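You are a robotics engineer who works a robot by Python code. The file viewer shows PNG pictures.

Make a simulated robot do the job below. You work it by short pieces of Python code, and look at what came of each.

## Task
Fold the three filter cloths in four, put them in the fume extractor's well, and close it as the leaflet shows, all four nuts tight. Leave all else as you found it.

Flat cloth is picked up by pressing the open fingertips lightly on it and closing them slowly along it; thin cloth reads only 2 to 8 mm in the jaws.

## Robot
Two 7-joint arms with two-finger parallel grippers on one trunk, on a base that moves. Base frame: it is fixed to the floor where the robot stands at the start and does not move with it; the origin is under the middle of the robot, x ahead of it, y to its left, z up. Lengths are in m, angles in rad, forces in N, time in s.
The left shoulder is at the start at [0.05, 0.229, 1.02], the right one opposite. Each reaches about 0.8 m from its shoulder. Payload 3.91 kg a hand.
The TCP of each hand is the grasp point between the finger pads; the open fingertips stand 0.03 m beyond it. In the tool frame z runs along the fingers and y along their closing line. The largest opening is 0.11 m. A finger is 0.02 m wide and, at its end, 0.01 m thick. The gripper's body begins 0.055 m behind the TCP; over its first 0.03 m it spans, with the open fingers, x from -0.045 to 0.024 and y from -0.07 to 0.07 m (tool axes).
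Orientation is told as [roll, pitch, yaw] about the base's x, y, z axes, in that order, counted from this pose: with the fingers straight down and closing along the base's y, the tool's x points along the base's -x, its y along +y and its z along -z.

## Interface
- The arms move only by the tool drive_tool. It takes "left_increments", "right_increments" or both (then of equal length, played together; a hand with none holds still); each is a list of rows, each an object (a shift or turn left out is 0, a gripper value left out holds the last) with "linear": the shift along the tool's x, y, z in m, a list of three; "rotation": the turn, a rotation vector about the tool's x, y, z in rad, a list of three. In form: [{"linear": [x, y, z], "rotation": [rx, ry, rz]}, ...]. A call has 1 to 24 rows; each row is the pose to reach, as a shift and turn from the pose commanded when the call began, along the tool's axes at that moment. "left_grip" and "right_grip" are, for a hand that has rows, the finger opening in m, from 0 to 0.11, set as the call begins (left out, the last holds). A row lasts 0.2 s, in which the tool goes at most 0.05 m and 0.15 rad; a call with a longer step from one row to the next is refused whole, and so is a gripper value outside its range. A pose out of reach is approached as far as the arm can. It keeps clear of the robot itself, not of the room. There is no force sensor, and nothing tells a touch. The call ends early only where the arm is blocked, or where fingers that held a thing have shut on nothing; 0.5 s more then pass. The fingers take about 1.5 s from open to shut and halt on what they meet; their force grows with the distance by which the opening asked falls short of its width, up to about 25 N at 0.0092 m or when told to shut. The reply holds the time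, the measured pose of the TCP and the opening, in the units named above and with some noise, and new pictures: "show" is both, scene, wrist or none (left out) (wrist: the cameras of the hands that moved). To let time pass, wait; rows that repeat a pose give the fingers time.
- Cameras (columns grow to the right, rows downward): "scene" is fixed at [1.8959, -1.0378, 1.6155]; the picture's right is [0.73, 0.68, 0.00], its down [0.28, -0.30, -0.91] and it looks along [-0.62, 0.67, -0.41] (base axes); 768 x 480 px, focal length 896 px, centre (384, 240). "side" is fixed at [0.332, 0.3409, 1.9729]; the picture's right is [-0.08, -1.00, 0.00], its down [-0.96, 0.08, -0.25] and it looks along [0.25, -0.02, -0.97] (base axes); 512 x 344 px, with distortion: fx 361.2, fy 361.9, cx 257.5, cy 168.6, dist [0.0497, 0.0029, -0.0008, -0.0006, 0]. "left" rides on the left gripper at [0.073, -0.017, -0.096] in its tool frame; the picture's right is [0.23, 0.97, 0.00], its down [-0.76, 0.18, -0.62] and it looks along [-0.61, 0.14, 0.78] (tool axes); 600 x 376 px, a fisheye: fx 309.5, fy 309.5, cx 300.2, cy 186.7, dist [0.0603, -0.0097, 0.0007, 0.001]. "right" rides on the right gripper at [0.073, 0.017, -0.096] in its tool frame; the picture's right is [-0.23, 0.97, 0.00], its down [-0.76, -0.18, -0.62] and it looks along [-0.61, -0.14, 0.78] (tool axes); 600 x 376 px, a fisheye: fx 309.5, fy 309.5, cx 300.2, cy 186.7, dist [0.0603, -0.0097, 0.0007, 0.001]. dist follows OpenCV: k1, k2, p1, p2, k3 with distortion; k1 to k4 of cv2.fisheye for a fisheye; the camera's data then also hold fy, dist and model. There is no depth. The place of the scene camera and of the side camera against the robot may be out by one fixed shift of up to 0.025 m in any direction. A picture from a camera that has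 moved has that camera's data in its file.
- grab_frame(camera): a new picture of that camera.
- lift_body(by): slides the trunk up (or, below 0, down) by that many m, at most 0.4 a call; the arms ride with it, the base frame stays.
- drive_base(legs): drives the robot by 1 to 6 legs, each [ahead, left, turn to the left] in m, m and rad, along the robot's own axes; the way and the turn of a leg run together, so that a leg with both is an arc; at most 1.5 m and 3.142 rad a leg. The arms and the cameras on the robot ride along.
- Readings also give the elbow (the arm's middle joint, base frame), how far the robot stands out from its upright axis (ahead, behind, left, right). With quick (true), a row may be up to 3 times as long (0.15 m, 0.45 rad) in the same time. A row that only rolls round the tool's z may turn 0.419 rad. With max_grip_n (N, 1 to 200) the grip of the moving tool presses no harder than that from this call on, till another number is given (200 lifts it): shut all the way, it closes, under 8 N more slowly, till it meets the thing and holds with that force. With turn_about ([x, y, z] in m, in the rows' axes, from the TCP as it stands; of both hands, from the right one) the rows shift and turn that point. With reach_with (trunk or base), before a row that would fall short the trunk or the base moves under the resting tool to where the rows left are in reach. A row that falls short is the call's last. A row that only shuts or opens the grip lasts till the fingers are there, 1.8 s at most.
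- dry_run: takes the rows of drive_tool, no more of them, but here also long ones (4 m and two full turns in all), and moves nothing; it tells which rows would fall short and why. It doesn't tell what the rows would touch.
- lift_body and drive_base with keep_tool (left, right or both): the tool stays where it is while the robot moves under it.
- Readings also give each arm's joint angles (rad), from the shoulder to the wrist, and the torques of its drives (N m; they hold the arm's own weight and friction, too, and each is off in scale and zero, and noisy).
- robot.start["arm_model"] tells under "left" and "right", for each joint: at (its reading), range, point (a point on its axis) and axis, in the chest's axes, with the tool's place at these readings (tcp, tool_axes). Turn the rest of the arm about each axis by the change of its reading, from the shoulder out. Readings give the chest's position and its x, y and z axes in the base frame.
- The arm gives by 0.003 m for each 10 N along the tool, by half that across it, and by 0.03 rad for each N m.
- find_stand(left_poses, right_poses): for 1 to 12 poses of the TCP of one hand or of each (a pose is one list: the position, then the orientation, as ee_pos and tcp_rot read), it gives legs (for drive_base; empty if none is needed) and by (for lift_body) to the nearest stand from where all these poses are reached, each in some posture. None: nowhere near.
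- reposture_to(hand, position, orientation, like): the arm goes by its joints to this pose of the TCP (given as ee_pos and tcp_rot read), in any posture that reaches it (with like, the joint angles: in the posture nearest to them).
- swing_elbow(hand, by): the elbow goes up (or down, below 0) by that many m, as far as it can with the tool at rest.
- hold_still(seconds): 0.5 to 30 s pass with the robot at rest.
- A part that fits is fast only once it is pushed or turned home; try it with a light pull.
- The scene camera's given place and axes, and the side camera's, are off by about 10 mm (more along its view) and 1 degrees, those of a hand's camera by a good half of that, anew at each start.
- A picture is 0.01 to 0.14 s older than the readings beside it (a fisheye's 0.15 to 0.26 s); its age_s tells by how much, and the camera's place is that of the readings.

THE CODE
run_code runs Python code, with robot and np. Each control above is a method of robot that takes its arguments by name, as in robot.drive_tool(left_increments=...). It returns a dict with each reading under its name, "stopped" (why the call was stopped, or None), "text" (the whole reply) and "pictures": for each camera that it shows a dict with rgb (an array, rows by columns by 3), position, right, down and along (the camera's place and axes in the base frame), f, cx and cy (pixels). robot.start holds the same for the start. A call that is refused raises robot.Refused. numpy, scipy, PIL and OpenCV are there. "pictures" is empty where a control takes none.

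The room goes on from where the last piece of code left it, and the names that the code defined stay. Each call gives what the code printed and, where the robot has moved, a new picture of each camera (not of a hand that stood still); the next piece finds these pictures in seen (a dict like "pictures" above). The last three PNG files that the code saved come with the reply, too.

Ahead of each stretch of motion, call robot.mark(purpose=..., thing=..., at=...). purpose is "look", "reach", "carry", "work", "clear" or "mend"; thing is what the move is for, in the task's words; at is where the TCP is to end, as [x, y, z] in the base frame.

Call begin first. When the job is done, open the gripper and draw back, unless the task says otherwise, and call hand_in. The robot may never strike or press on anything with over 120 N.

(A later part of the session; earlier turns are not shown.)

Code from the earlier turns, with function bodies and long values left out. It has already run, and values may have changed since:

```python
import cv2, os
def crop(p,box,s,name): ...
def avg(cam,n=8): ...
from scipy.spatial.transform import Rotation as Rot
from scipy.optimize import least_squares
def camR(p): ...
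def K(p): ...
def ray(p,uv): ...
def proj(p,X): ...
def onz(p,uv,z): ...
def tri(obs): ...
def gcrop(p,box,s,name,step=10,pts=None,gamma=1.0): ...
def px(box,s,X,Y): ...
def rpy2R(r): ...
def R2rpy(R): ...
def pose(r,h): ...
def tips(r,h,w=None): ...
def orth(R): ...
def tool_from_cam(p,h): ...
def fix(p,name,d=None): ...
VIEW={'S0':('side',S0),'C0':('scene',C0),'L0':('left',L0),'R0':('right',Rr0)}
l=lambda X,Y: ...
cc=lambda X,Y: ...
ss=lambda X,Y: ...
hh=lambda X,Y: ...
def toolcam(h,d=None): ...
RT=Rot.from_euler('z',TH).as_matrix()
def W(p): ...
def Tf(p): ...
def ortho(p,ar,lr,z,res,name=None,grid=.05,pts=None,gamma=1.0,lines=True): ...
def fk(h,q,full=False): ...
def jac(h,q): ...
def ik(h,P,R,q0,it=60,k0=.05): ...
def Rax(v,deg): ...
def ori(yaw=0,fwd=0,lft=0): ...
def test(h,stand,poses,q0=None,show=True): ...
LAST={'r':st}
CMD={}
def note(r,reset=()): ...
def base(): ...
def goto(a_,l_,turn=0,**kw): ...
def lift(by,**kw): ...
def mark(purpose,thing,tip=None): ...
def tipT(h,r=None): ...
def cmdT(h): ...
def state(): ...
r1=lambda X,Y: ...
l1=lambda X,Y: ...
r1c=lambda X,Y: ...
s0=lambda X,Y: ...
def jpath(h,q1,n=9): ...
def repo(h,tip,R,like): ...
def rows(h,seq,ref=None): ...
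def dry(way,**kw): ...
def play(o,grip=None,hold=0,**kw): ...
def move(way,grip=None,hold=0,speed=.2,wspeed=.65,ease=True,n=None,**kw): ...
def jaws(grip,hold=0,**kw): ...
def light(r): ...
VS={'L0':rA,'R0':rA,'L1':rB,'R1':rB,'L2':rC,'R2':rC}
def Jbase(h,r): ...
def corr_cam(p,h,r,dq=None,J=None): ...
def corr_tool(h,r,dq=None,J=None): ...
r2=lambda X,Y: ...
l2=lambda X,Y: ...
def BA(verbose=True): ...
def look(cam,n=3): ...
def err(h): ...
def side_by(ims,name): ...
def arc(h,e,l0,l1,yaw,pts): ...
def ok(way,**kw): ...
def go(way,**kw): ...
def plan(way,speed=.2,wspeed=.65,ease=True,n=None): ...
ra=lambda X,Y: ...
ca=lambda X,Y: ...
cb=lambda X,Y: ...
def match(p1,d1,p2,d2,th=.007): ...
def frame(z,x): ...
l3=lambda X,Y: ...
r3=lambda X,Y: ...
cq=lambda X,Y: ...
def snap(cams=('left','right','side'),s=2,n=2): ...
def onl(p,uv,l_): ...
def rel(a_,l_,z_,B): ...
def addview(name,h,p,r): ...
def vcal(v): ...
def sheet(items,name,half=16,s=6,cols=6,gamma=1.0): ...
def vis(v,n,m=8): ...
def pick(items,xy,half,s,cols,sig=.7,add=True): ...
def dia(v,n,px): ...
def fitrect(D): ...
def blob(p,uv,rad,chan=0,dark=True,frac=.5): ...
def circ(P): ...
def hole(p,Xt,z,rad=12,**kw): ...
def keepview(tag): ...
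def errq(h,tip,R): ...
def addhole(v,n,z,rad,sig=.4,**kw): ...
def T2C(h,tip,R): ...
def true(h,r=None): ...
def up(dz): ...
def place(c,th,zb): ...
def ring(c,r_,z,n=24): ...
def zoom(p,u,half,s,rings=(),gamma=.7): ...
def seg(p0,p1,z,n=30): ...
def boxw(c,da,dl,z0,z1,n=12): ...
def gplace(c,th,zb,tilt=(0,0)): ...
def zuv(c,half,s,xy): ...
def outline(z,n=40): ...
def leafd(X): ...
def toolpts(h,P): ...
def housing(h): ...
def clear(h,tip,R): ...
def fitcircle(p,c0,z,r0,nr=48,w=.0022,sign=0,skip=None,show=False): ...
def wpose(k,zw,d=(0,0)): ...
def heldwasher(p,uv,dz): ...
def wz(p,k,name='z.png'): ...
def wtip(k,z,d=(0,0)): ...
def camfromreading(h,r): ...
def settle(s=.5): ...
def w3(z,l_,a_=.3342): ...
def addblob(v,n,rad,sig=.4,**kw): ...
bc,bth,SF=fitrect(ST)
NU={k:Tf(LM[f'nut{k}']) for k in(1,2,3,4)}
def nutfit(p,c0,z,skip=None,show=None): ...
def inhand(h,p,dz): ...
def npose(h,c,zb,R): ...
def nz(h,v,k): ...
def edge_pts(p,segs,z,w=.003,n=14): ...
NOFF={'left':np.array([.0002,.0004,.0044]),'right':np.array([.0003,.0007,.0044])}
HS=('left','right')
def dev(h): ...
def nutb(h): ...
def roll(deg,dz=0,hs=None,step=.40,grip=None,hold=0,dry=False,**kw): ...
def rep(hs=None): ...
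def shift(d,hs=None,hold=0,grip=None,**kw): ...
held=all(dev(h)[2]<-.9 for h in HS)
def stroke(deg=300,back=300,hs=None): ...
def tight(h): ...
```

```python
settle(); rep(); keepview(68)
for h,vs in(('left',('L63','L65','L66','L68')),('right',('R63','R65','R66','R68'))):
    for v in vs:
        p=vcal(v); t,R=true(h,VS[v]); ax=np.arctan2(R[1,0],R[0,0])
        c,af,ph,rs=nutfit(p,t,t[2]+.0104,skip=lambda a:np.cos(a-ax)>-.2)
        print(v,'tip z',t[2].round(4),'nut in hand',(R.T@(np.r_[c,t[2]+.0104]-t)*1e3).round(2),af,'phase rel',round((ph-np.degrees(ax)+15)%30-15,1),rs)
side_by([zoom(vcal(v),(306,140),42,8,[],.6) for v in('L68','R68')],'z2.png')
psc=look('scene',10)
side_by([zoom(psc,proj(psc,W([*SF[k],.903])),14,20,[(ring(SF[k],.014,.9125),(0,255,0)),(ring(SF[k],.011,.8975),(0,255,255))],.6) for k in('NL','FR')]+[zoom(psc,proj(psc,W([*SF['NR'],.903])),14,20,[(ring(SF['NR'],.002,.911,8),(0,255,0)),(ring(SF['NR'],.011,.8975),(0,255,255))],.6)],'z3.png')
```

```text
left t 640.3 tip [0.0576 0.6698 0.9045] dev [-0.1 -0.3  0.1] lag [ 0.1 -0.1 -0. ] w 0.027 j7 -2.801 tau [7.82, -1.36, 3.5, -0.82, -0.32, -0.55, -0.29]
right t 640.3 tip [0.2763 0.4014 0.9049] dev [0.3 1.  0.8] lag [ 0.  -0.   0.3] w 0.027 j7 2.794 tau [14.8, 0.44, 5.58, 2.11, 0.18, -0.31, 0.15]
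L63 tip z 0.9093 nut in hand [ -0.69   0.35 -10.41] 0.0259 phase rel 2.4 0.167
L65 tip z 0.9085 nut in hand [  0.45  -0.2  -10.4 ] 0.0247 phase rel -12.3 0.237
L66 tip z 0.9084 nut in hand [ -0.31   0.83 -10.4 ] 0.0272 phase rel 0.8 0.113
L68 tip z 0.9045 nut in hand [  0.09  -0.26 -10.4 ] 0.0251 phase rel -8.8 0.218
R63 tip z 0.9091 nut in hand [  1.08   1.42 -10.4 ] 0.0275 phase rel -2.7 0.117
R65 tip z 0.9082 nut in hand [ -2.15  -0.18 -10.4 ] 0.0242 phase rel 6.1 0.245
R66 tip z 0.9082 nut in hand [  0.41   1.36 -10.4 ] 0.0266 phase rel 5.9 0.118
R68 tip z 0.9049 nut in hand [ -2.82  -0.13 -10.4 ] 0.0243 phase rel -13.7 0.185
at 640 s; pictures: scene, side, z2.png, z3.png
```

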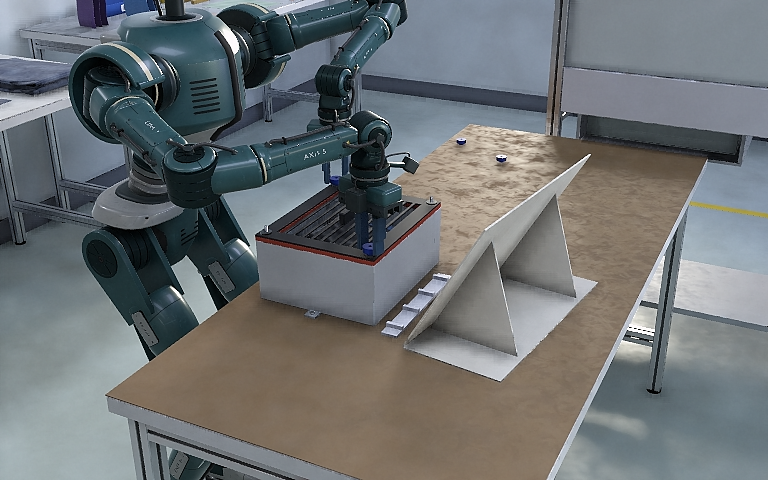

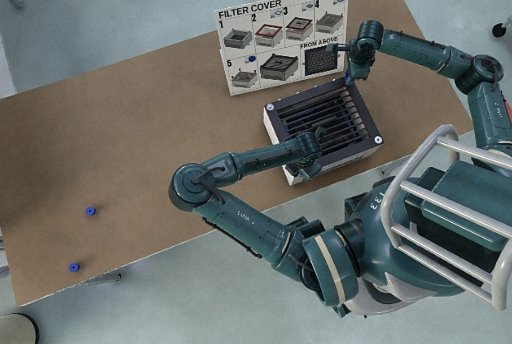

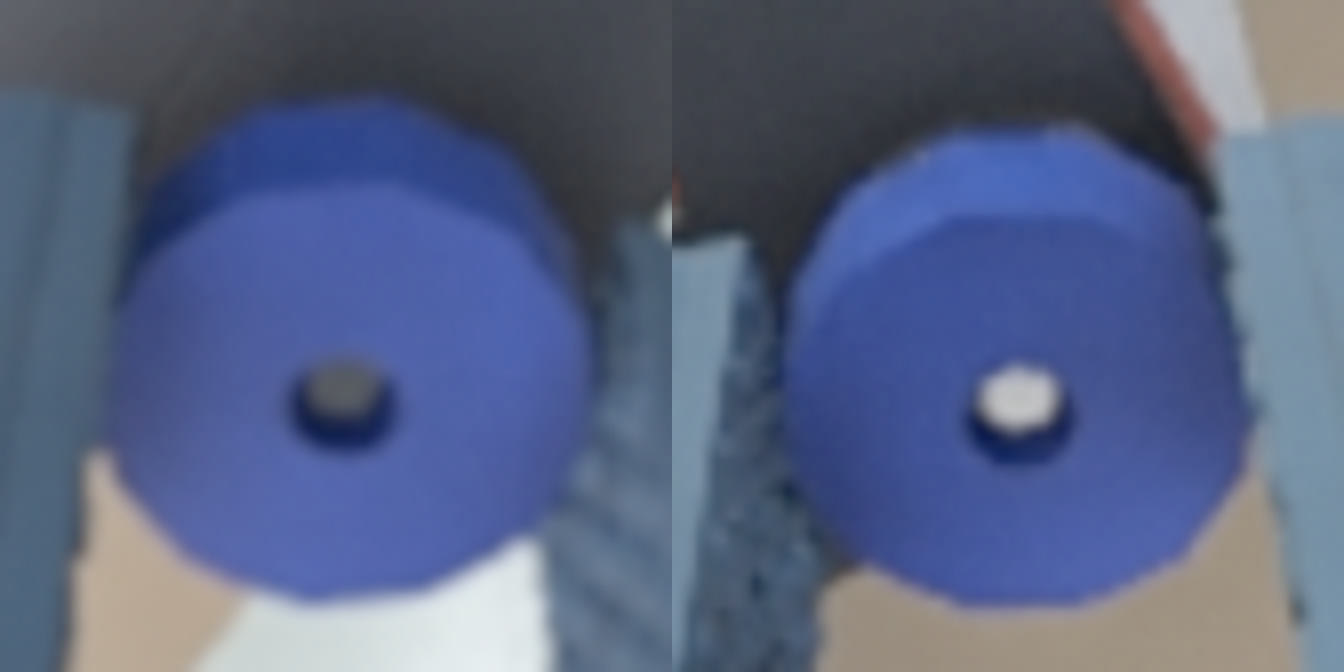

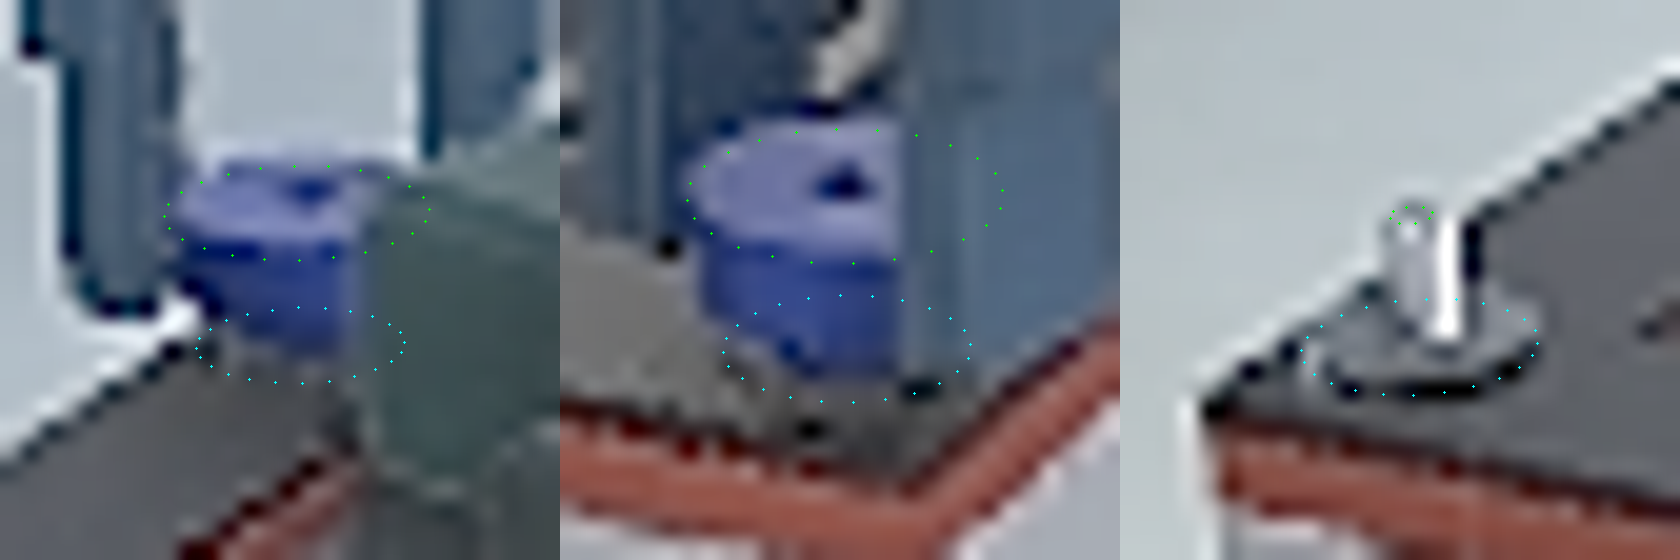

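```python
def polyfit_nut(h,v,dz=.0104):
    """12-gon fit of the top face, seen clear of the fingers; the flats' direction in the table frame (deg mod 30) and against the jaws"""
    p=vcal(v); t,R=true(h,VS[v]); yaw=np.degrees(np.arctan2(R[1,0],R[0,0])); z=t[2]+dz
    a=p['rgb'].astype(np.float32); blue=np.clip(a[:,:,2]-(a[:,:,0]+a[:,:,1])/2,0,None); q=dict(p); q['rgb']=np.dstack([blue]*3)
    c=t[:2].copy(); ax=np.radians(yaw)
    for it in range(2):
        P=[]
        for a_ in np.linspace(-1.75,1.75,90)+ax+np.pi:
            rr=np.linspace(.0105,.0175,57); X=np.c_[c[0]+rr*np.cos(a_),c[1]+rr*np.sin(a_),np.full(57,z)]; u=proj(p,W(X)).astype(np.float32)
            b=cv2.remap(blue,u[:,0][None],u[:,1][None],cv2.INTER_CUBIC)[0]; g=cv2.remap(a,u[:,0][None],u[:,1][None],cv2.INTER_CUBIC)[0]
            i0=np.argmax(-np.gradient(b)); s_=np.linalg.norm(np.gradient(g,axis=0),axis=1); lo,hi=max(0,i0-7),i0+8; w_=np.clip(s_[lo:hi]-.5*s_[lo:hi].max(),0,None); P.append((X[lo:hi,:2]*w_[:,None]).sum(0)/w_.sum())
        P=np.array(P)
        def f(x):
            d=P-x[:2]; an=(np.arctan2(d[:,1],d[:,0])-x[3]+np.pi/12)%(np.pi/6)-np.pi/12; return np.linalg.norm(d,axis=1)*np.cos(an)-x[2]
        s=min((least_squares(f,np.r_[c,.0136,ph],loss='cauchy',f_scale=.0001,x_scale=[1e-3,1e-3,1e-3,.1]) for ph in np.radians([0,6,12,18,24])),key=lambda s:s.cost); c=s.x[:2]
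    ph=np.degrees(s.x[3])%30
    return dict(c=c.round(4),af=round(2*s.x[2],4),world=round(ph,1),rel=round((ph-yaw+15)%30-15,1),yaw=round(yaw,1),res=round(np.median(np.abs(s.fun))*1e3,3))
for v in('L66','R66'): print(v,polyfit_nut(VIEW[v][0],v))
jaws({h:.036 for h in HS}); roll(-105); settle(); keepview(69)
for v in('L69','R69'): print(v,polyfit_nut(VIEW[v][0],v,.0095))
def northo(v,name,dz=.0095):
    h=VIEW[v][0]; t,R=true(h,VS[v]); ortho(vcal(v),(t[0]-.022,t[0]+.022),(t[1]-.022,t[1]+.022),t[2]+dz,.00008,name,grid=.01,lines=False,gamma=.6)
northo('L69','/tmp/a.png'); northo('R69','/tmp/b.png'); side_by(['/tmp/a.png','/tmp/b.png'],'c.png')
```

```text
L66 {'c': array([0.0571, 0.6699]), 'af': np.float64(0.0269), 'world': np.float64(20.4), 'rel': np.float64(1.4), 'yaw': np.float64(-131.0), 'res': np.float64(0.06)}
R66 {'c': array([0.2765, 0.3996]), 'af': np.float64(0.0267), 'world': np.float64(18.2), 'rel': np.float64(5.3), 'yaw': np.float64(12.9), 'res': np.float64(0.057)}
L69 {'c': array([0.0571, 0.6694]), 'af': np.float64(0.0272), 'world': np.float64(6.6), 'rel': np.float64(2.7), 'yaw': np.float64(34.0), 'res': np.float64(0.051)}
R69 {'c': array([0.2759, 0.3996]), 'af': np.float64(0.0267), 'world': np.float64(0.2), 'rel': np.float64(2.7), 'yaw': np.float64(177.5), 'res': np.float64(0.104)}
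at 643 s; pictures: scene, right, left, side, a.png, b.png, c.png
```

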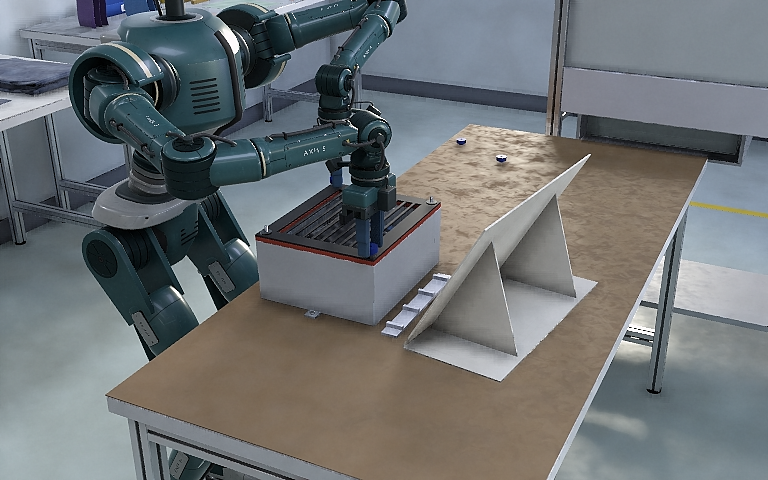

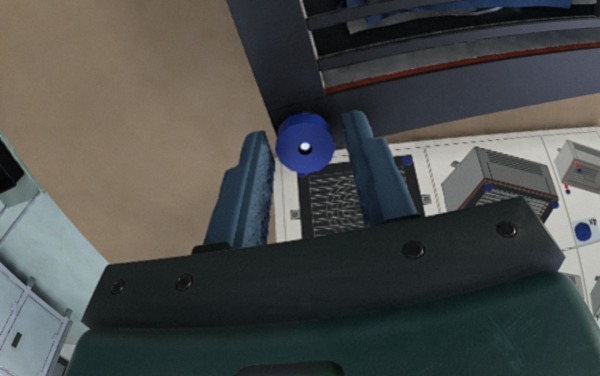

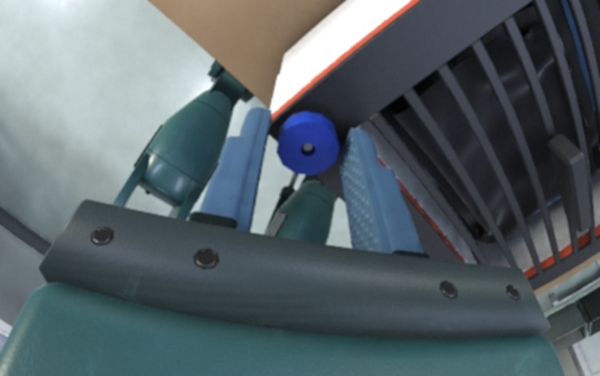

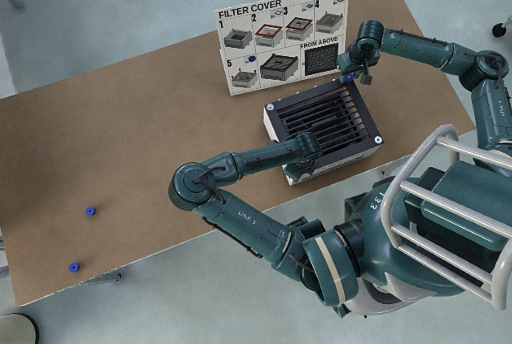

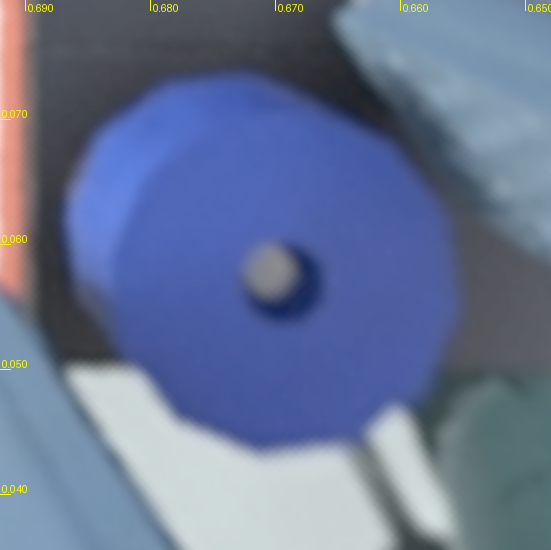

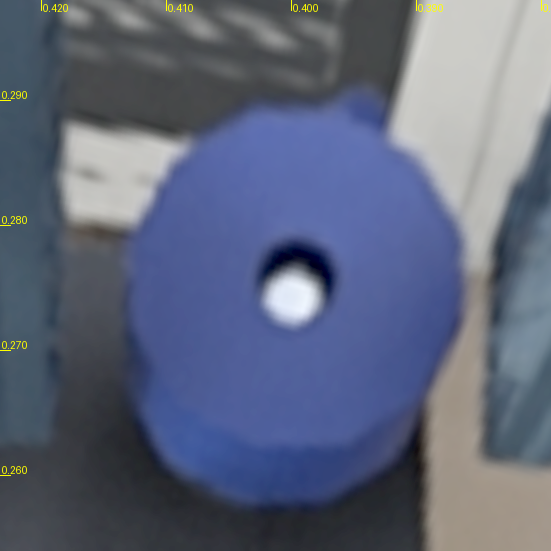

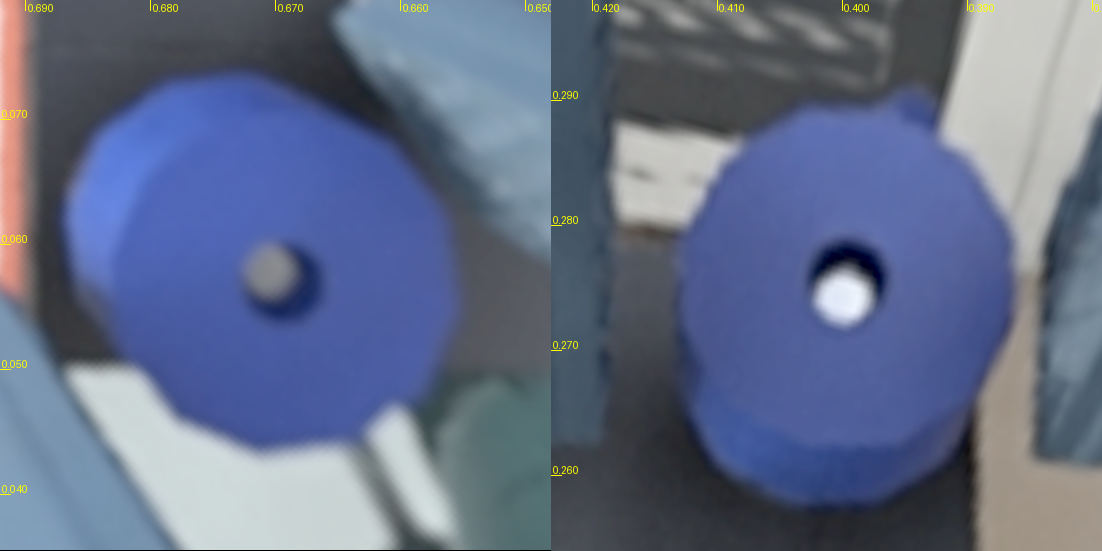

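```python
jaws({h:0. for h in HS}); rep()
for dg in(4,4,6,6):
    roll(dg); print('+',dg); rep()
jaws({h:.036 for h in HS},hold=1); keepview(70)
for v in('L70','R70'): print(v,polyfit_nut(VIEW[v][0],v,.0095))
northo('L70','/tmp/a.png'); northo('R70','/tmp/b.png'); side_by(['/tmp/a.png','/tmp/b.png'],'c.png')
```

```text
left t 643.5 tip [0.0578 0.6698 0.9045] dev [ 0.1 -0.3  0.1] lag [ 0.2  0.2 -0. ] w 0.0264 j7 -0.972 tau [7.51, -0.8, 3.09, 0.05, -0.04, -0.03, -0.04]
right t 643.5 tip [0.276  0.4005 0.9049] dev [ 0.  -0.1  0.7] lag [-0.1  0.1  0.2] w 0.0264 j7 0.972 tau [15.15, -0.93, 6.23, 1.99, 0.21, 0.44, 0.01]
+ 4
left t 644.2 tip [0.0578 0.6698 0.9045] dev [ 0.1 -0.3  0.1] lag [0.1 0.1 1. ] w 0.0267 j7 -1.023 tau [7.12, -2.0, 3.78, -0.32, -0.12, 0.02, -0.44]
right t 644.2 tip [0.2768 0.4004 0.9045] dev [ 0.8 -0.2  0.4] lag [-0.2  0.1  0.9] w 0.0267 j7 1.03 tau [14.51, -1.65, 6.69, 1.91, 0.67, 0.55, 0.33]
+ 4
left t 644.8 tip [0.0576 0.6697 0.9045] dev [-0.1 -0.4  0.1] lag [-0.   0.2  0.6] w 0.027 j7 -1.1 tau [7.46, -1.93, 3.79, -0.29, -0.24, 0.02, -0.41]
right t 644.8 tip [0.2766 0.4004 0.9045] dev [ 0.6 -0.2  0.4] lag [-0.4  0.2  0.9] w 0.027 j7 1.101 tau [14.72, -1.66, 6.53, 1.8, 0.52, 0.34, 0.31]
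+ 6
left t 645.3 tip [0.0585 0.67   0.9046] dev [ 0.7 -0.1  0.2] lag [0.  0.1 0.7] w 0.027 j7 -1.204 tau [7.44, -2.5, 3.62, 0.18, -0.08, 0.23, -0.33]
right t 645.3 tip [0.2761 0.4005 0.9045] dev [ 0.1 -0.1  0.4] lag [-0.3  0.1  0.7] w 0.027 j7 1.21 tau [14.82, -0.88, 6.21, 2.2, 0.43, 0.38, 0.21]
+ 6
left t 645.8 tip [0.0581 0.6699 0.9046] dev [ 0.4 -0.2  0.2] lag [-0.1  0.1  0.5] w 0.0267 j7 -1.312 tau [7.27, -1.65, 3.81, -0.34, -0.14, 0.12, -0.24]
right t 645.8 tip [0.2763 0.4004 0.9044] dev [ 0.3 -0.2  0.3] lag [-0.3 -0.1  0.3] w 0.0267 j7 1.319 tau [14.51, -0.8, 6.74, 2.38, 0.63, 0.45, 0.12]
L70 {'c': array([0.0569, 0.6697]), 'af': np.float64(0.0273), 'world': np.float64(5.7), 'rel': np.float64(-8.2), 'yaw': np.float64(13.8), 'res': np.float64(0.076)}
R70 {'c': array([0.2757, 0.3994]), 'af': np.float64(0.0268), 'world': np.float64(29.5), 'rel': np.float64(-8.4), 'yaw': np.float64(157.9), 'res': np.float64(0.064)}
at 647 s; pictures: scene, right, left, side, a.png, b.png, c.png
```

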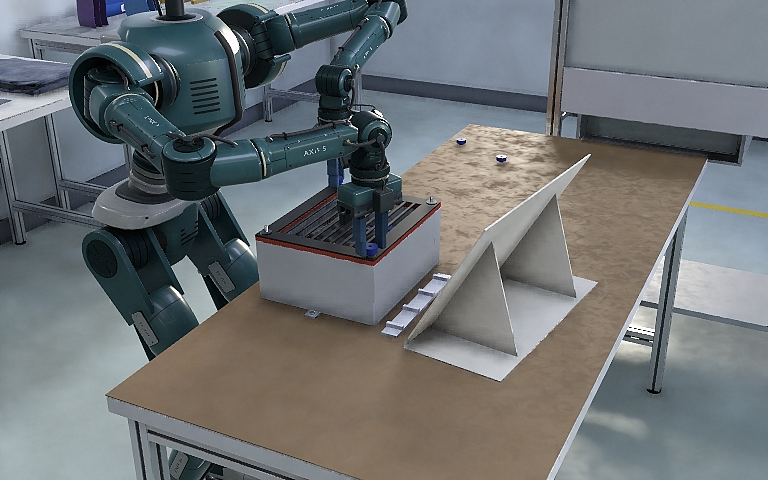

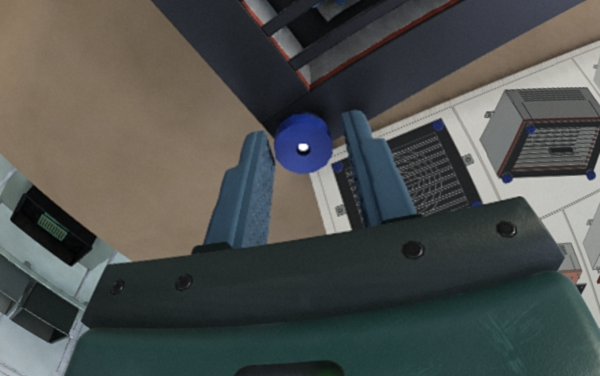

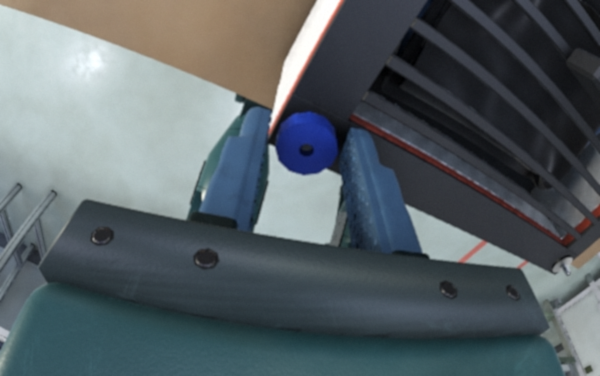

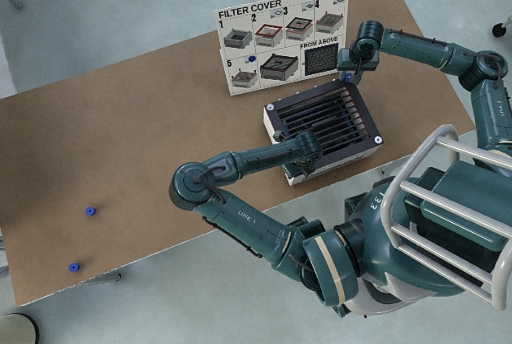

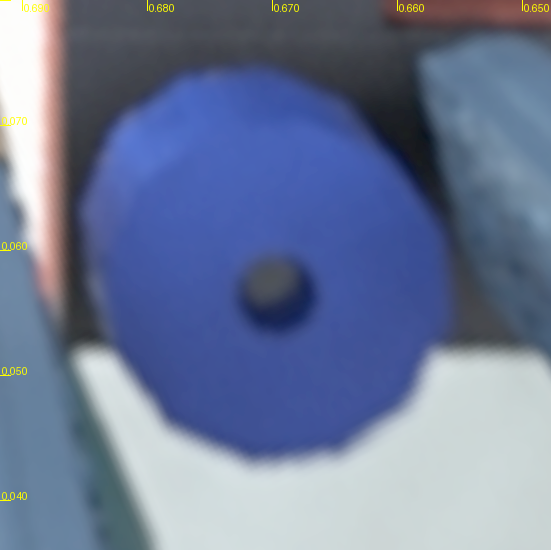

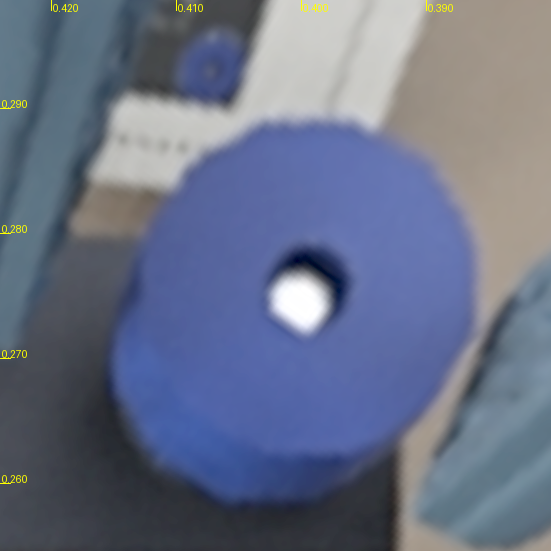

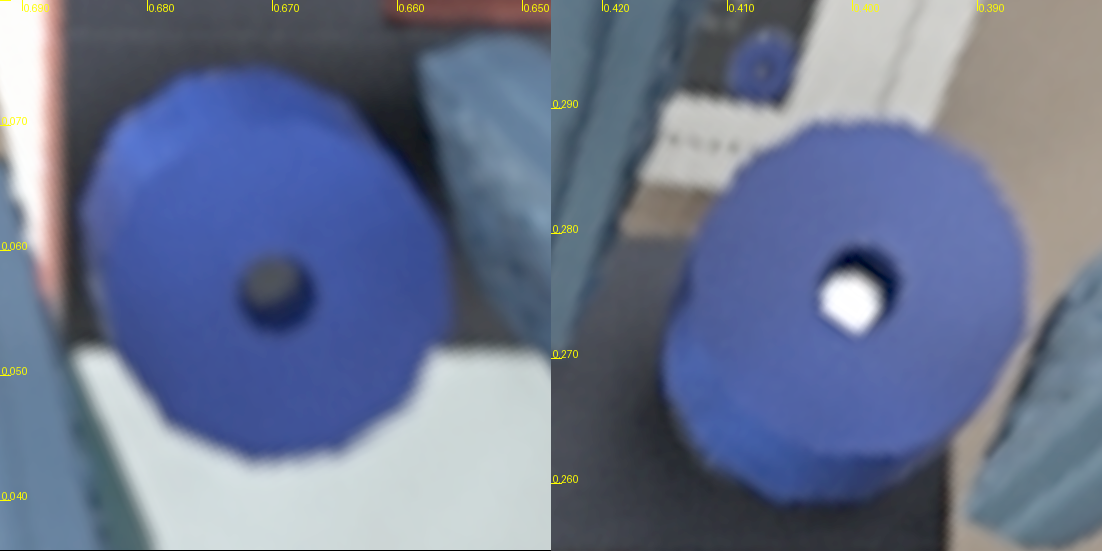

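```python
mark('clear','thumb nuts',[*SF['FR'],.96])
try: roll({'left':-218,'right':-214},dz=-.06,grip=.044)
except robot.Refused as e:
    print('refused',e); shift([0,0,.03],grip=.044); roll({'left':-218,'right':-214},dz=-.03,quick=True)
rep()
RNL=ori(55.6); RNR=ori(195.3)
mark('reach','thumb nuts',[*NU[3][:2],.765])
goto(-.245,1.285)
print(cmdT('left')[0],cmdT('right')[0])
r=go({'right':[(np.r_[NU[3][:2]+[.02,-.04],.87],RNR),T2C('right',np.r_[NU[3][:2],.795],RNR)],'left':[(np.r_[NU[1][:2]+[.002,.003],.87],RNL),T2C('left',np.r_[NU[1][:2],.795],RNL)]},speed=[.22,.16]); settle(); state()
keepview(71)
for v,k in(('L71',1),('R71',3)):
    p=vcal(v); print(v,k,nutfit(p,NU[k],.7756),NU[k],hole(p,NU[k],.7756,9,chan=2)[:2])
```

```text
refused row 1 steps farther than a row can; nothing moved
left t 650.0 tip [0.0585 0.6704 0.9639] dev [ 0.7  0.  -0.3] lag [-0.  0.  0.] w 0.0438 j7 2.363 tau [6.65, -1.19, 3.03, -1.15, 0.02, 0.05, 0.01]
right t 650.0 tip [0.2754 0.402  0.9644] dev [-0.5  1.   0.2] lag [0.1 0.1 0.4] w 0.0438 j7 -2.402 tau [15.17, 0.47, 6.34, 0.93, -0.08, 0.07, 0.03]
base [-0.2462  1.2783  1.1565] head 0.0026
[0.0593 1.4116 0.9654] [0.2704 1.1386 0.9601]
t 659.6 chest [-0.2462  1.2778  1.1566]
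left tip [0.0514 1.4162 0.7953] cmd [0.051  1.416  0.7957] z [ 0.003  0.001 -1.   ] x [-0.561 -0.828 -0.002] w 0.0438 q [1.58, 0.663, -2.142, 2.25, 1.196, -1.138, 2.642] tau [7.96, -1.07, 3.27, 0.99, -0.01, 0.02, -0.04]
right tip [0.1974 1.3233 0.7911] cmd [0.1973 1.3229 0.7912] z [-0.013 -0.013 -1.   ] x [ 0.963  0.268 -0.016] w 0.0438 q [1.257, 0.075, -1.623, 1.333, 1.29, -1.442, -2.124] tau [14.47, -0.83, 5.68, 2.05, 0.01, -0.03, -0.02]
L71 1 (array([0.049 , 1.4156]), np.float64(0.0274), np.float64(24.8), np.float64(0.135)) [0.0488 1.4153 0.775 ] (array([0.0489, 1.4155]), np.float64(0.0028611865399667284))
R71 3 (array([0.2   , 1.3263]), np.float64(0.0273), np.float64(17.9), np.float64(0.168)) [0.2011 1.326  0.7756] (array([0.2002, 1.3263]), np.float64(0.0030025474843997126))
at 660 s; pictures: scene, right, left, side
```

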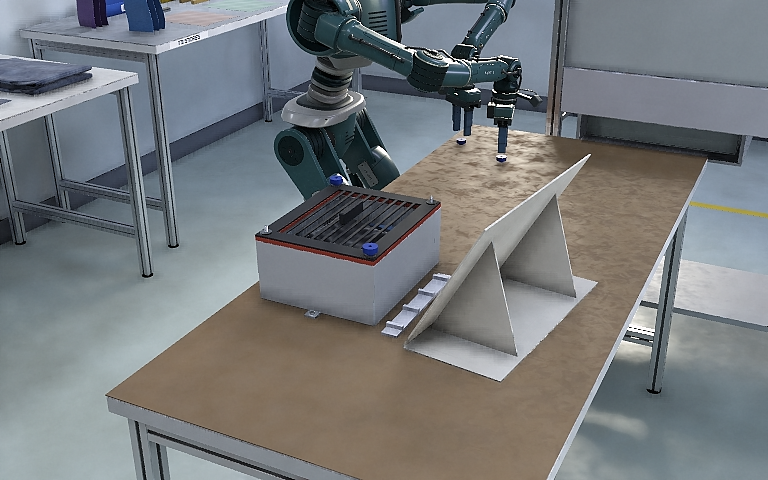

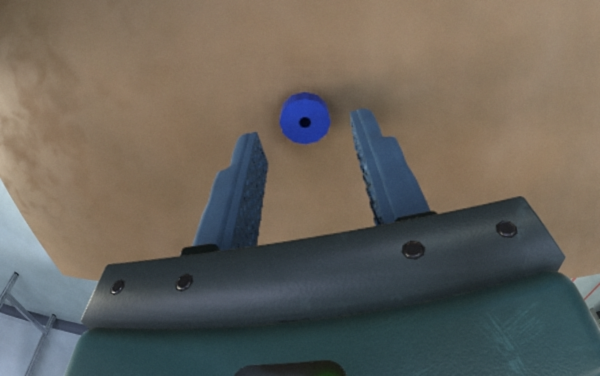

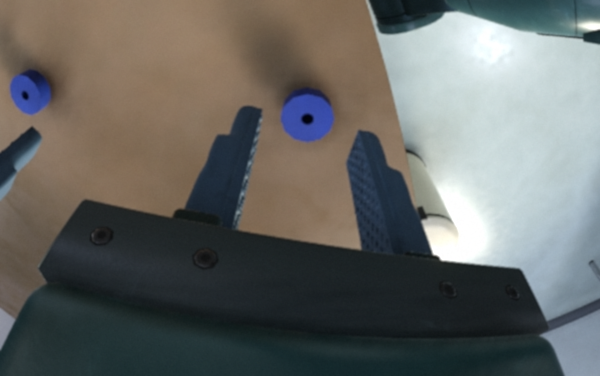

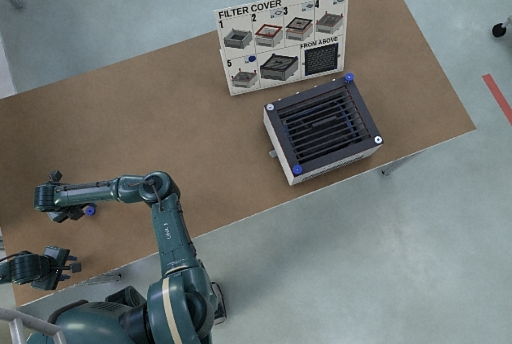

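```python
RNL=ori(54.8); RNR=ori(195.6)
nL=np.array([.0488,1.4154,.7650]); nR=np.array([.2003,1.3263,.7650])
r=go({'left':[T2C('left',nL,RNL)],'right':[T2C('right',nR,RNR)]},speed=.05,grip=.038)
jaws({'left':.0,'right':.0},hold=1); rep(); keepview(72)
DZ={}
for h,v in(('left','L72'),('right','R72')):
    t,R=true(h); DZ[h]=.7756-t[2]; o_,r_=inhand(h,vcal(v),DZ[h]); print(h,t,o_,r_); NOFF[h]=np.array([o_[0],o_[1],t[2]-.7608])
if all(.025<LAST['r'][h+'_gripper_width']<.028 for h in HS):
    mark('carry','thumb nuts onto the studs',[*SF['FL'],.905])
    RNL=ori(78); RNR=ori(222); RN={'left':RNL,'right':RNR}
    ch=Tf(LAST['r']['chest position']); sh=np.array([-.247,.535])-ch[:2]
    r=go({'left':[T2C('left',nL+[0,.004,.06],ori(57)),(np.array([.15,1.45,.91]),ori(68)),npose('left',SF['FL']-sh,.962,RNL)],'right':[T2C('right',nR+[0,-.012,.06],ori(198)),(np.array([.15,1.20,.91]),ori(210)),npose('right',SF['NR']-sh,.962,RNR)]},speed=[.15,.24,.22])
    goto(-.247,.535)
    r=go({'left':[npose('left',SF['FL'],.950,RNL)],'right':[npose('right',SF['NR'],.950,RNR)]},speed=.06); settle(); state()
    keepview(73)
    side_by([nz('left','L73','FL'),nz('right','R73','NR')],'z2.png')
    for h,v in(('left','L73'),('right','R73')): print(h,true(h)[0],inhand(h,vcal(v),DZ[h]))
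    side_by([zoom(vcal('L73'),(305,95),14,20,[],1.0),zoom(vcal('R73'),(304,97),14,20,[],.9)],'z.png')
```

```text
left t 661.9 tip [0.0493 1.4149 0.7652] dev [ 0.4 -0.4  0.2] lag [ 0.1 -0.   0.1] w 0.0264 j7 2.618 tau [7.54, -0.38, 3.46, 1.51, -0.01, 0.01, -0.05]
right t 661.9 tip [0.2001 1.3263 0.7648] dev [-0.3 -0.  -0.1] lag [-0.1  0.1  0.2] w 0.0264 j7 -2.15 tau [14.21, -1.5, 5.46, 2.08, 0.01, -0.02, -0.02]
left [0.0493 1.4149 0.7652] [-0.0001  0.0004 -0.0104] 0.0029572809818005385
right [0.2001 1.3263 0.7648] [ 0.0004  0.0008 -0.0108] 0.002956171890593313
base [-0.2404  0.5359  1.1564] head 0.0174
t 672.9 chest [-0.2404  0.5364  1.1562]
left tip [0.2779 0.6717 0.9559] cmd [0.2776 0.671  0.956 ] z [-0.001  0.003 -1.   ] x [-0.198 -0.98  -0.003] w 0.0264 q [1.766, 0.482, -1.801, 1.456, 1.758, -1.457, 2.297] tau [11.39, 0.06, 4.46, -0.91, 0.0, -0.04, -0.05]
right tip [0.0517 0.3983 0.9514] cmd [0.0524 0.3975 0.9511] z [-0.011 -0.016 -1.   ] x [ 0.739  0.674 -0.019] w 0.0264 q [1.487, 0.803, -1.422, 2.4, 1.607, -1.689, -2.269] tau [10.04, 0.03, 4.8, 0.18, 0.0, -0.02, -0.03]
left [0.277  0.6703 0.9543] (array([-0.0007,  0.    , -0.0104]), np.float64(0.003008505583431199))
right [0.0545 0.4012 0.9542] (array([ 0.0002,  0.0006, -0.0108]), np.float64(0.002937243487937543))
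at 673 s; pictures: scene, right, left, side, z2.png, z.png
```

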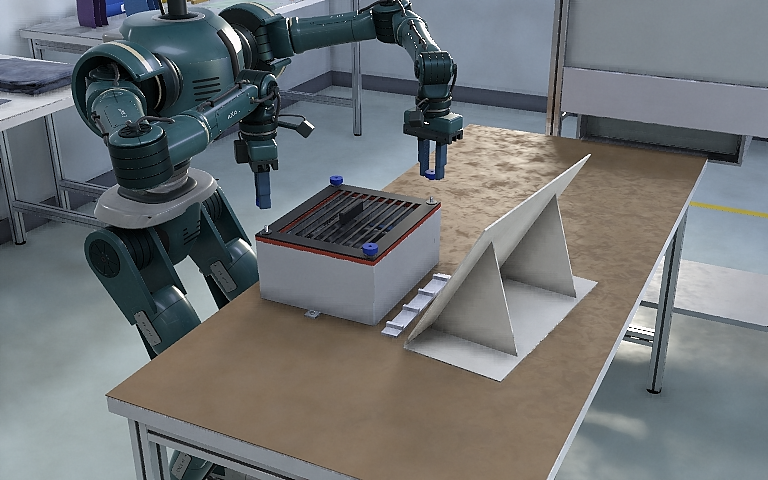

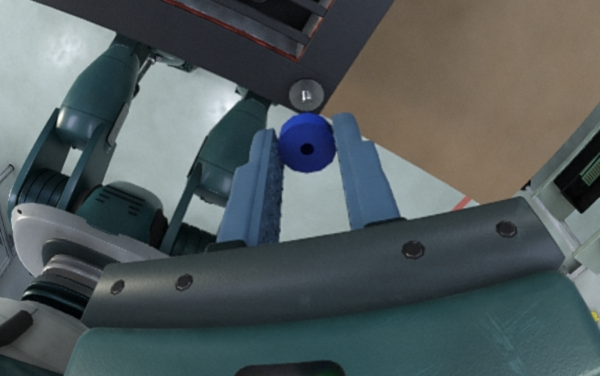

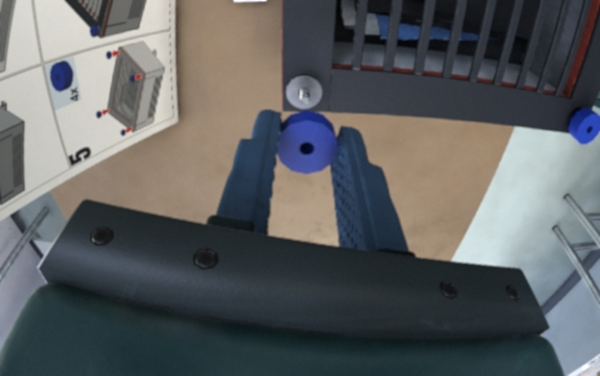

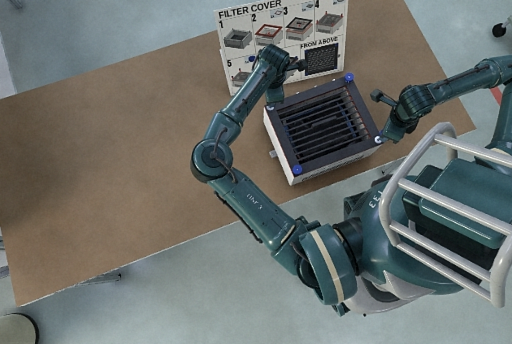

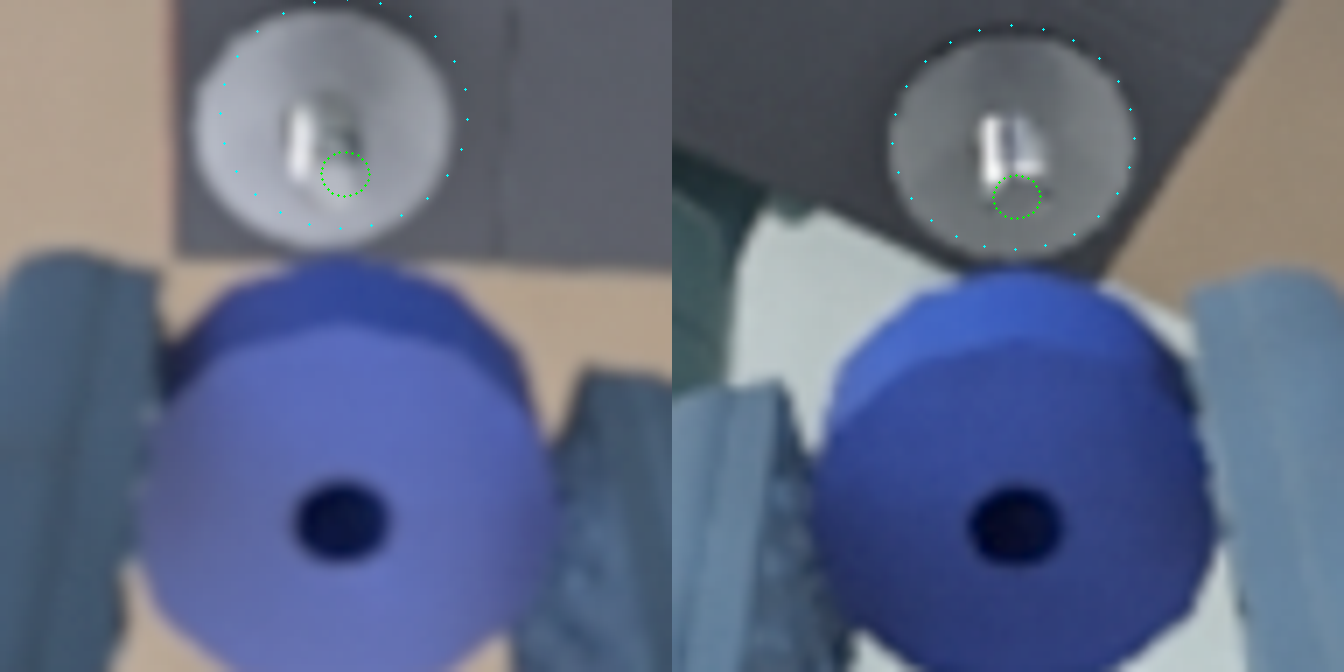

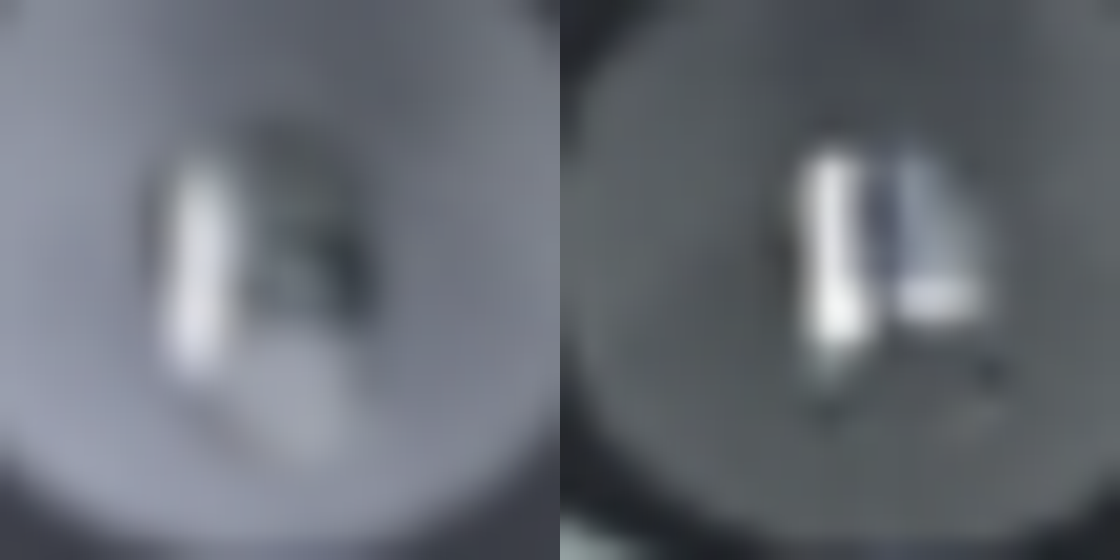

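```python
sL=Tf(onz(vcal('L73'),zuv((305,95),14,20,(272,395)),.9118)); sR=Tf(onz(vcal('R73'),zuv((304,97),14,20,(355,392)),.9108)); print(sL,sR)
WC={}
for h,v,k,z in(('left','L73','FL',.8983),('right','R73','NR',.8975)):
    p=vcal(v); t,R=true(h); ax=np.arctan2(R[1,0],R[0,0]); f_=fitcircle(p,SF[k],z,.011,w=.003,skip=lambda a:np.cos(a-ax)<-.85); WC[h]=f_[0]; print(h,f_,SF[k])
NOFF['left'][:2]=[-.0006,.0001]; NOFF['right'][:2]=[.0002,.0006]
SX={'left':(sL[:2]+WC['left'])/2,'right':(sR[:2]+WC['right'])/2}; print(SX)
r=go({h:[npose(h,SX[h],.9150,RN[h]),npose(h,SX[h],.9075,RN[h])] for h in HS},speed=[.06,.012]); rep()
for h in HS: print(h,nutb(h))
if all(dev(h)[2]<1.0 for h in HS):
    mark('work','screw the thumb nuts on',[*SF['FL'],.902])
    r=go({h:[npose(h,SX[h],.9036,RN[h])] for h in HS},speed=.008); settle(); rep()
    for h in HS: print(h,nutb(h))
keepview(74)
for h,v in(('left','L74'),('right','R74')): print(h,inhand(h,vcal(v),DZ[h]))
side_by([zoom(vcal(v),(306,135),55,6,[(ring(SX[h],.011,.8975+dz),(0,255,255))],.7) for h,v,dz in(('left','L74',.0008),('right','R74',0))],'z2.png')
```

```text
[0.2779 0.6707 0.9118] [0.0558 0.3997 0.9108]
left (array([0.2781, 0.6709]), np.float64(0.011226737561995695), np.float64(7.884967689338659e-05), 40) [0.2763 0.6698]
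right (array([0.0549, 0.3997]), np.float64(0.011118007416047798), np.float64(6.833149583489878e-05), 40) [0.056  0.4001]
{'left': array([0.278 , 0.6708]), 'right': array([0.0554, 0.3997])}
left t 674.5 tip [0.278  0.6699 0.9124] dev [ 0.  -0.3  0.5] lag [0.2 0.1 0. ] w 0.0264 j7 2.299 tau [11.1, 1.57, 3.93, -1.09, -0.56, -0.31, -0.07]
right t 674.5 tip [0.0561 0.4008 0.9119] dev [1.2 0.8 0.5] lag [ 0.3 -0.3  0.1] w 0.0264 j7 -2.285 tau [8.47, 0.68, 3.85, 1.58, 0.56, -0.22, -0.02]
left [0.2781 0.6705 0.908 ]
right [0.0566 0.4005 0.9079]
left t 676.0 tip [0.2776 0.6694 0.9096] dev [-0.4 -0.8  1.5] lag [ 0.2 -0.1  0. ] w 0.0264 j7 2.3 tau [10.88, 1.5, 3.44, -1.25, -0.55, -0.35, -0.02]
right t 676.0 tip [0.0565 0.4008 0.9088] dev [1.6 0.8 1.3] lag [ 0.3 -0.4  0. ] w 0.0264 j7 -2.286 tau [8.35, 0.66, 2.88, 2.14, 1.01, -0.65, 0.01]
left [0.2776 0.67   0.9051]
right [0.057  0.4005 0.9048]
left (array([-0.0003,  0.0002, -0.0104]), np.float64(0.002974993089497538))
right (array([ 0.0002,  0.0006, -0.0108]), np.float64(0.00298982720572398))
at 676 s; pictures: scene, right, left, side, z2.png
```

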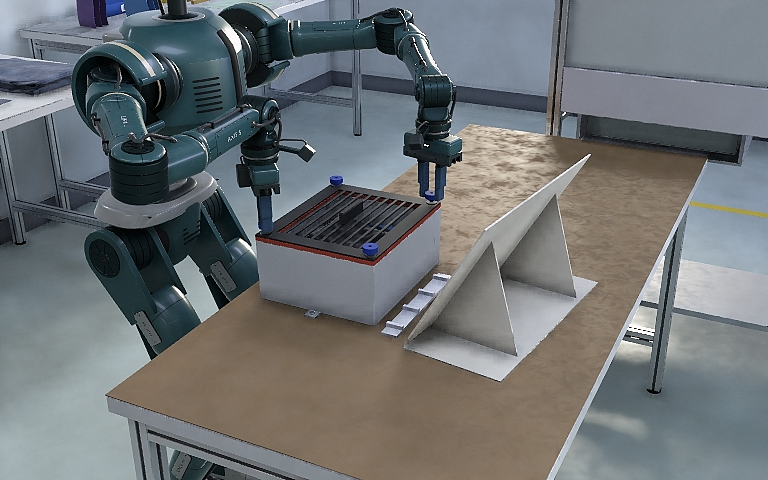

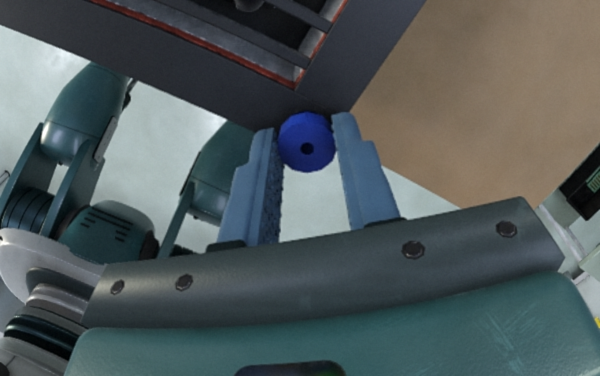

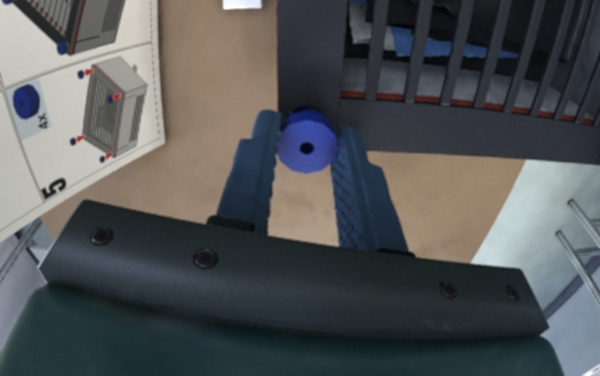

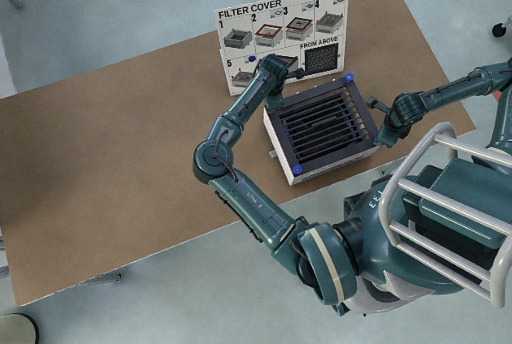

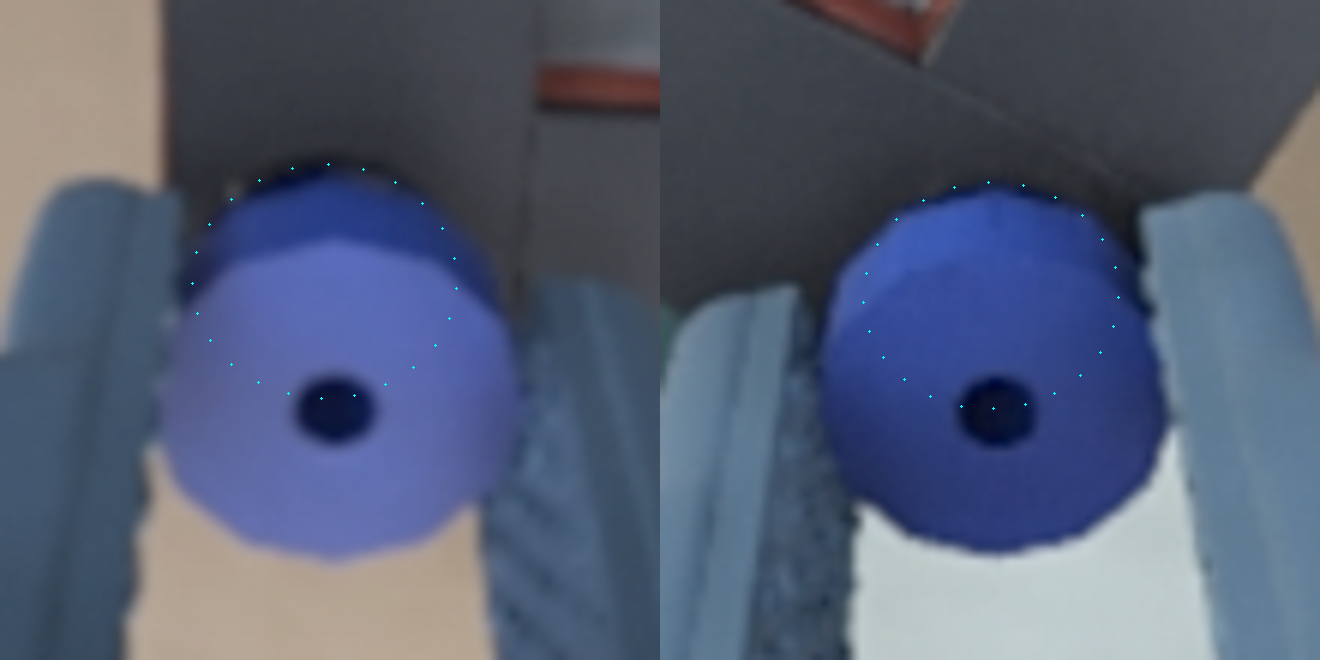

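```python
shift({'left':[-.0005,-.0007,-.0001],'right':[.0016,.0008,-.0003]}); rep()
z0={h:true(h)[0][2] for h in HS}
print(roll(300,dry=True))
roll(300,dz=.0006); rep(); print({h:round((z0[h]-true(h)[0][2])*1e3,2) for h in HS})
shift({h:np.r_[dev(h)[:2]*.6e-3,dev(h)[2]*1e-3+.0018] for h in HS},hold=1); rep()
held=all(dev(h)[2]<-.9 for h in HS); print('held',held)
```

```text
left t 676.4 tip [0.2776 0.6695 0.9096] dev [ 0.1 -0.   1.6] lag [0.2 0.1 0. ] w 0.0264 j7 2.302 tau [9.45, -1.29, 3.68, -0.56, -0.23, 0.07, 0.01]
right t 676.4 tip [0.0565 0.4008 0.9088] dev [0.1 0.  1.6] lag [ 0.4 -0.3  0. ] w 0.0264 j7 -2.286 tau [7.27, -0.42, 3.13, 0.95, 0.23, 0.5, -0.07]
every row is in reach
left t 679.9 tip [0.2774 0.6697 0.9089] dev [-0.2  0.3  1.5] lag [ 0.  -0.1 -0.1] w 0.0264 j7 -2.929 tau [10.23, -0.93, 3.66, -0.4, -0.06, -0.38, -0.1]
right t 679.9 tip [0.0566 0.4008 0.908 ] dev [0.1 0.4 1.5] lag [ 0.2 -0.1  0. ] w 0.0264 j7 2.922 tau [8.21, 0.97, 4.03, 1.38, -0.04, -0.06, 0.03]
{'left': np.float64(0.62), 'right': np.float64(0.76)}
left t 680.3 tip [0.2774 0.6697 0.9089] dev [-0.   0.1 -1.8] lag [ 0.  -0.1 -0.1] w 0.0264 j7 -2.925 tau [12.51, 0.37, 5.31, -0.33, -0.04, -0.22, 0.02]
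right t 680.3 tip [0.0565 0.4008 0.908 ] dev [-0.   0.1 -1.8] lag [ 0.1 -0.  -0.1] w 0.0264 j7 2.923 tau [11.27, 0.97, 6.1, 2.17, 0.01, -0.22, 0.04]
held True
at 680 s; pictures: scene, right, left, side
```

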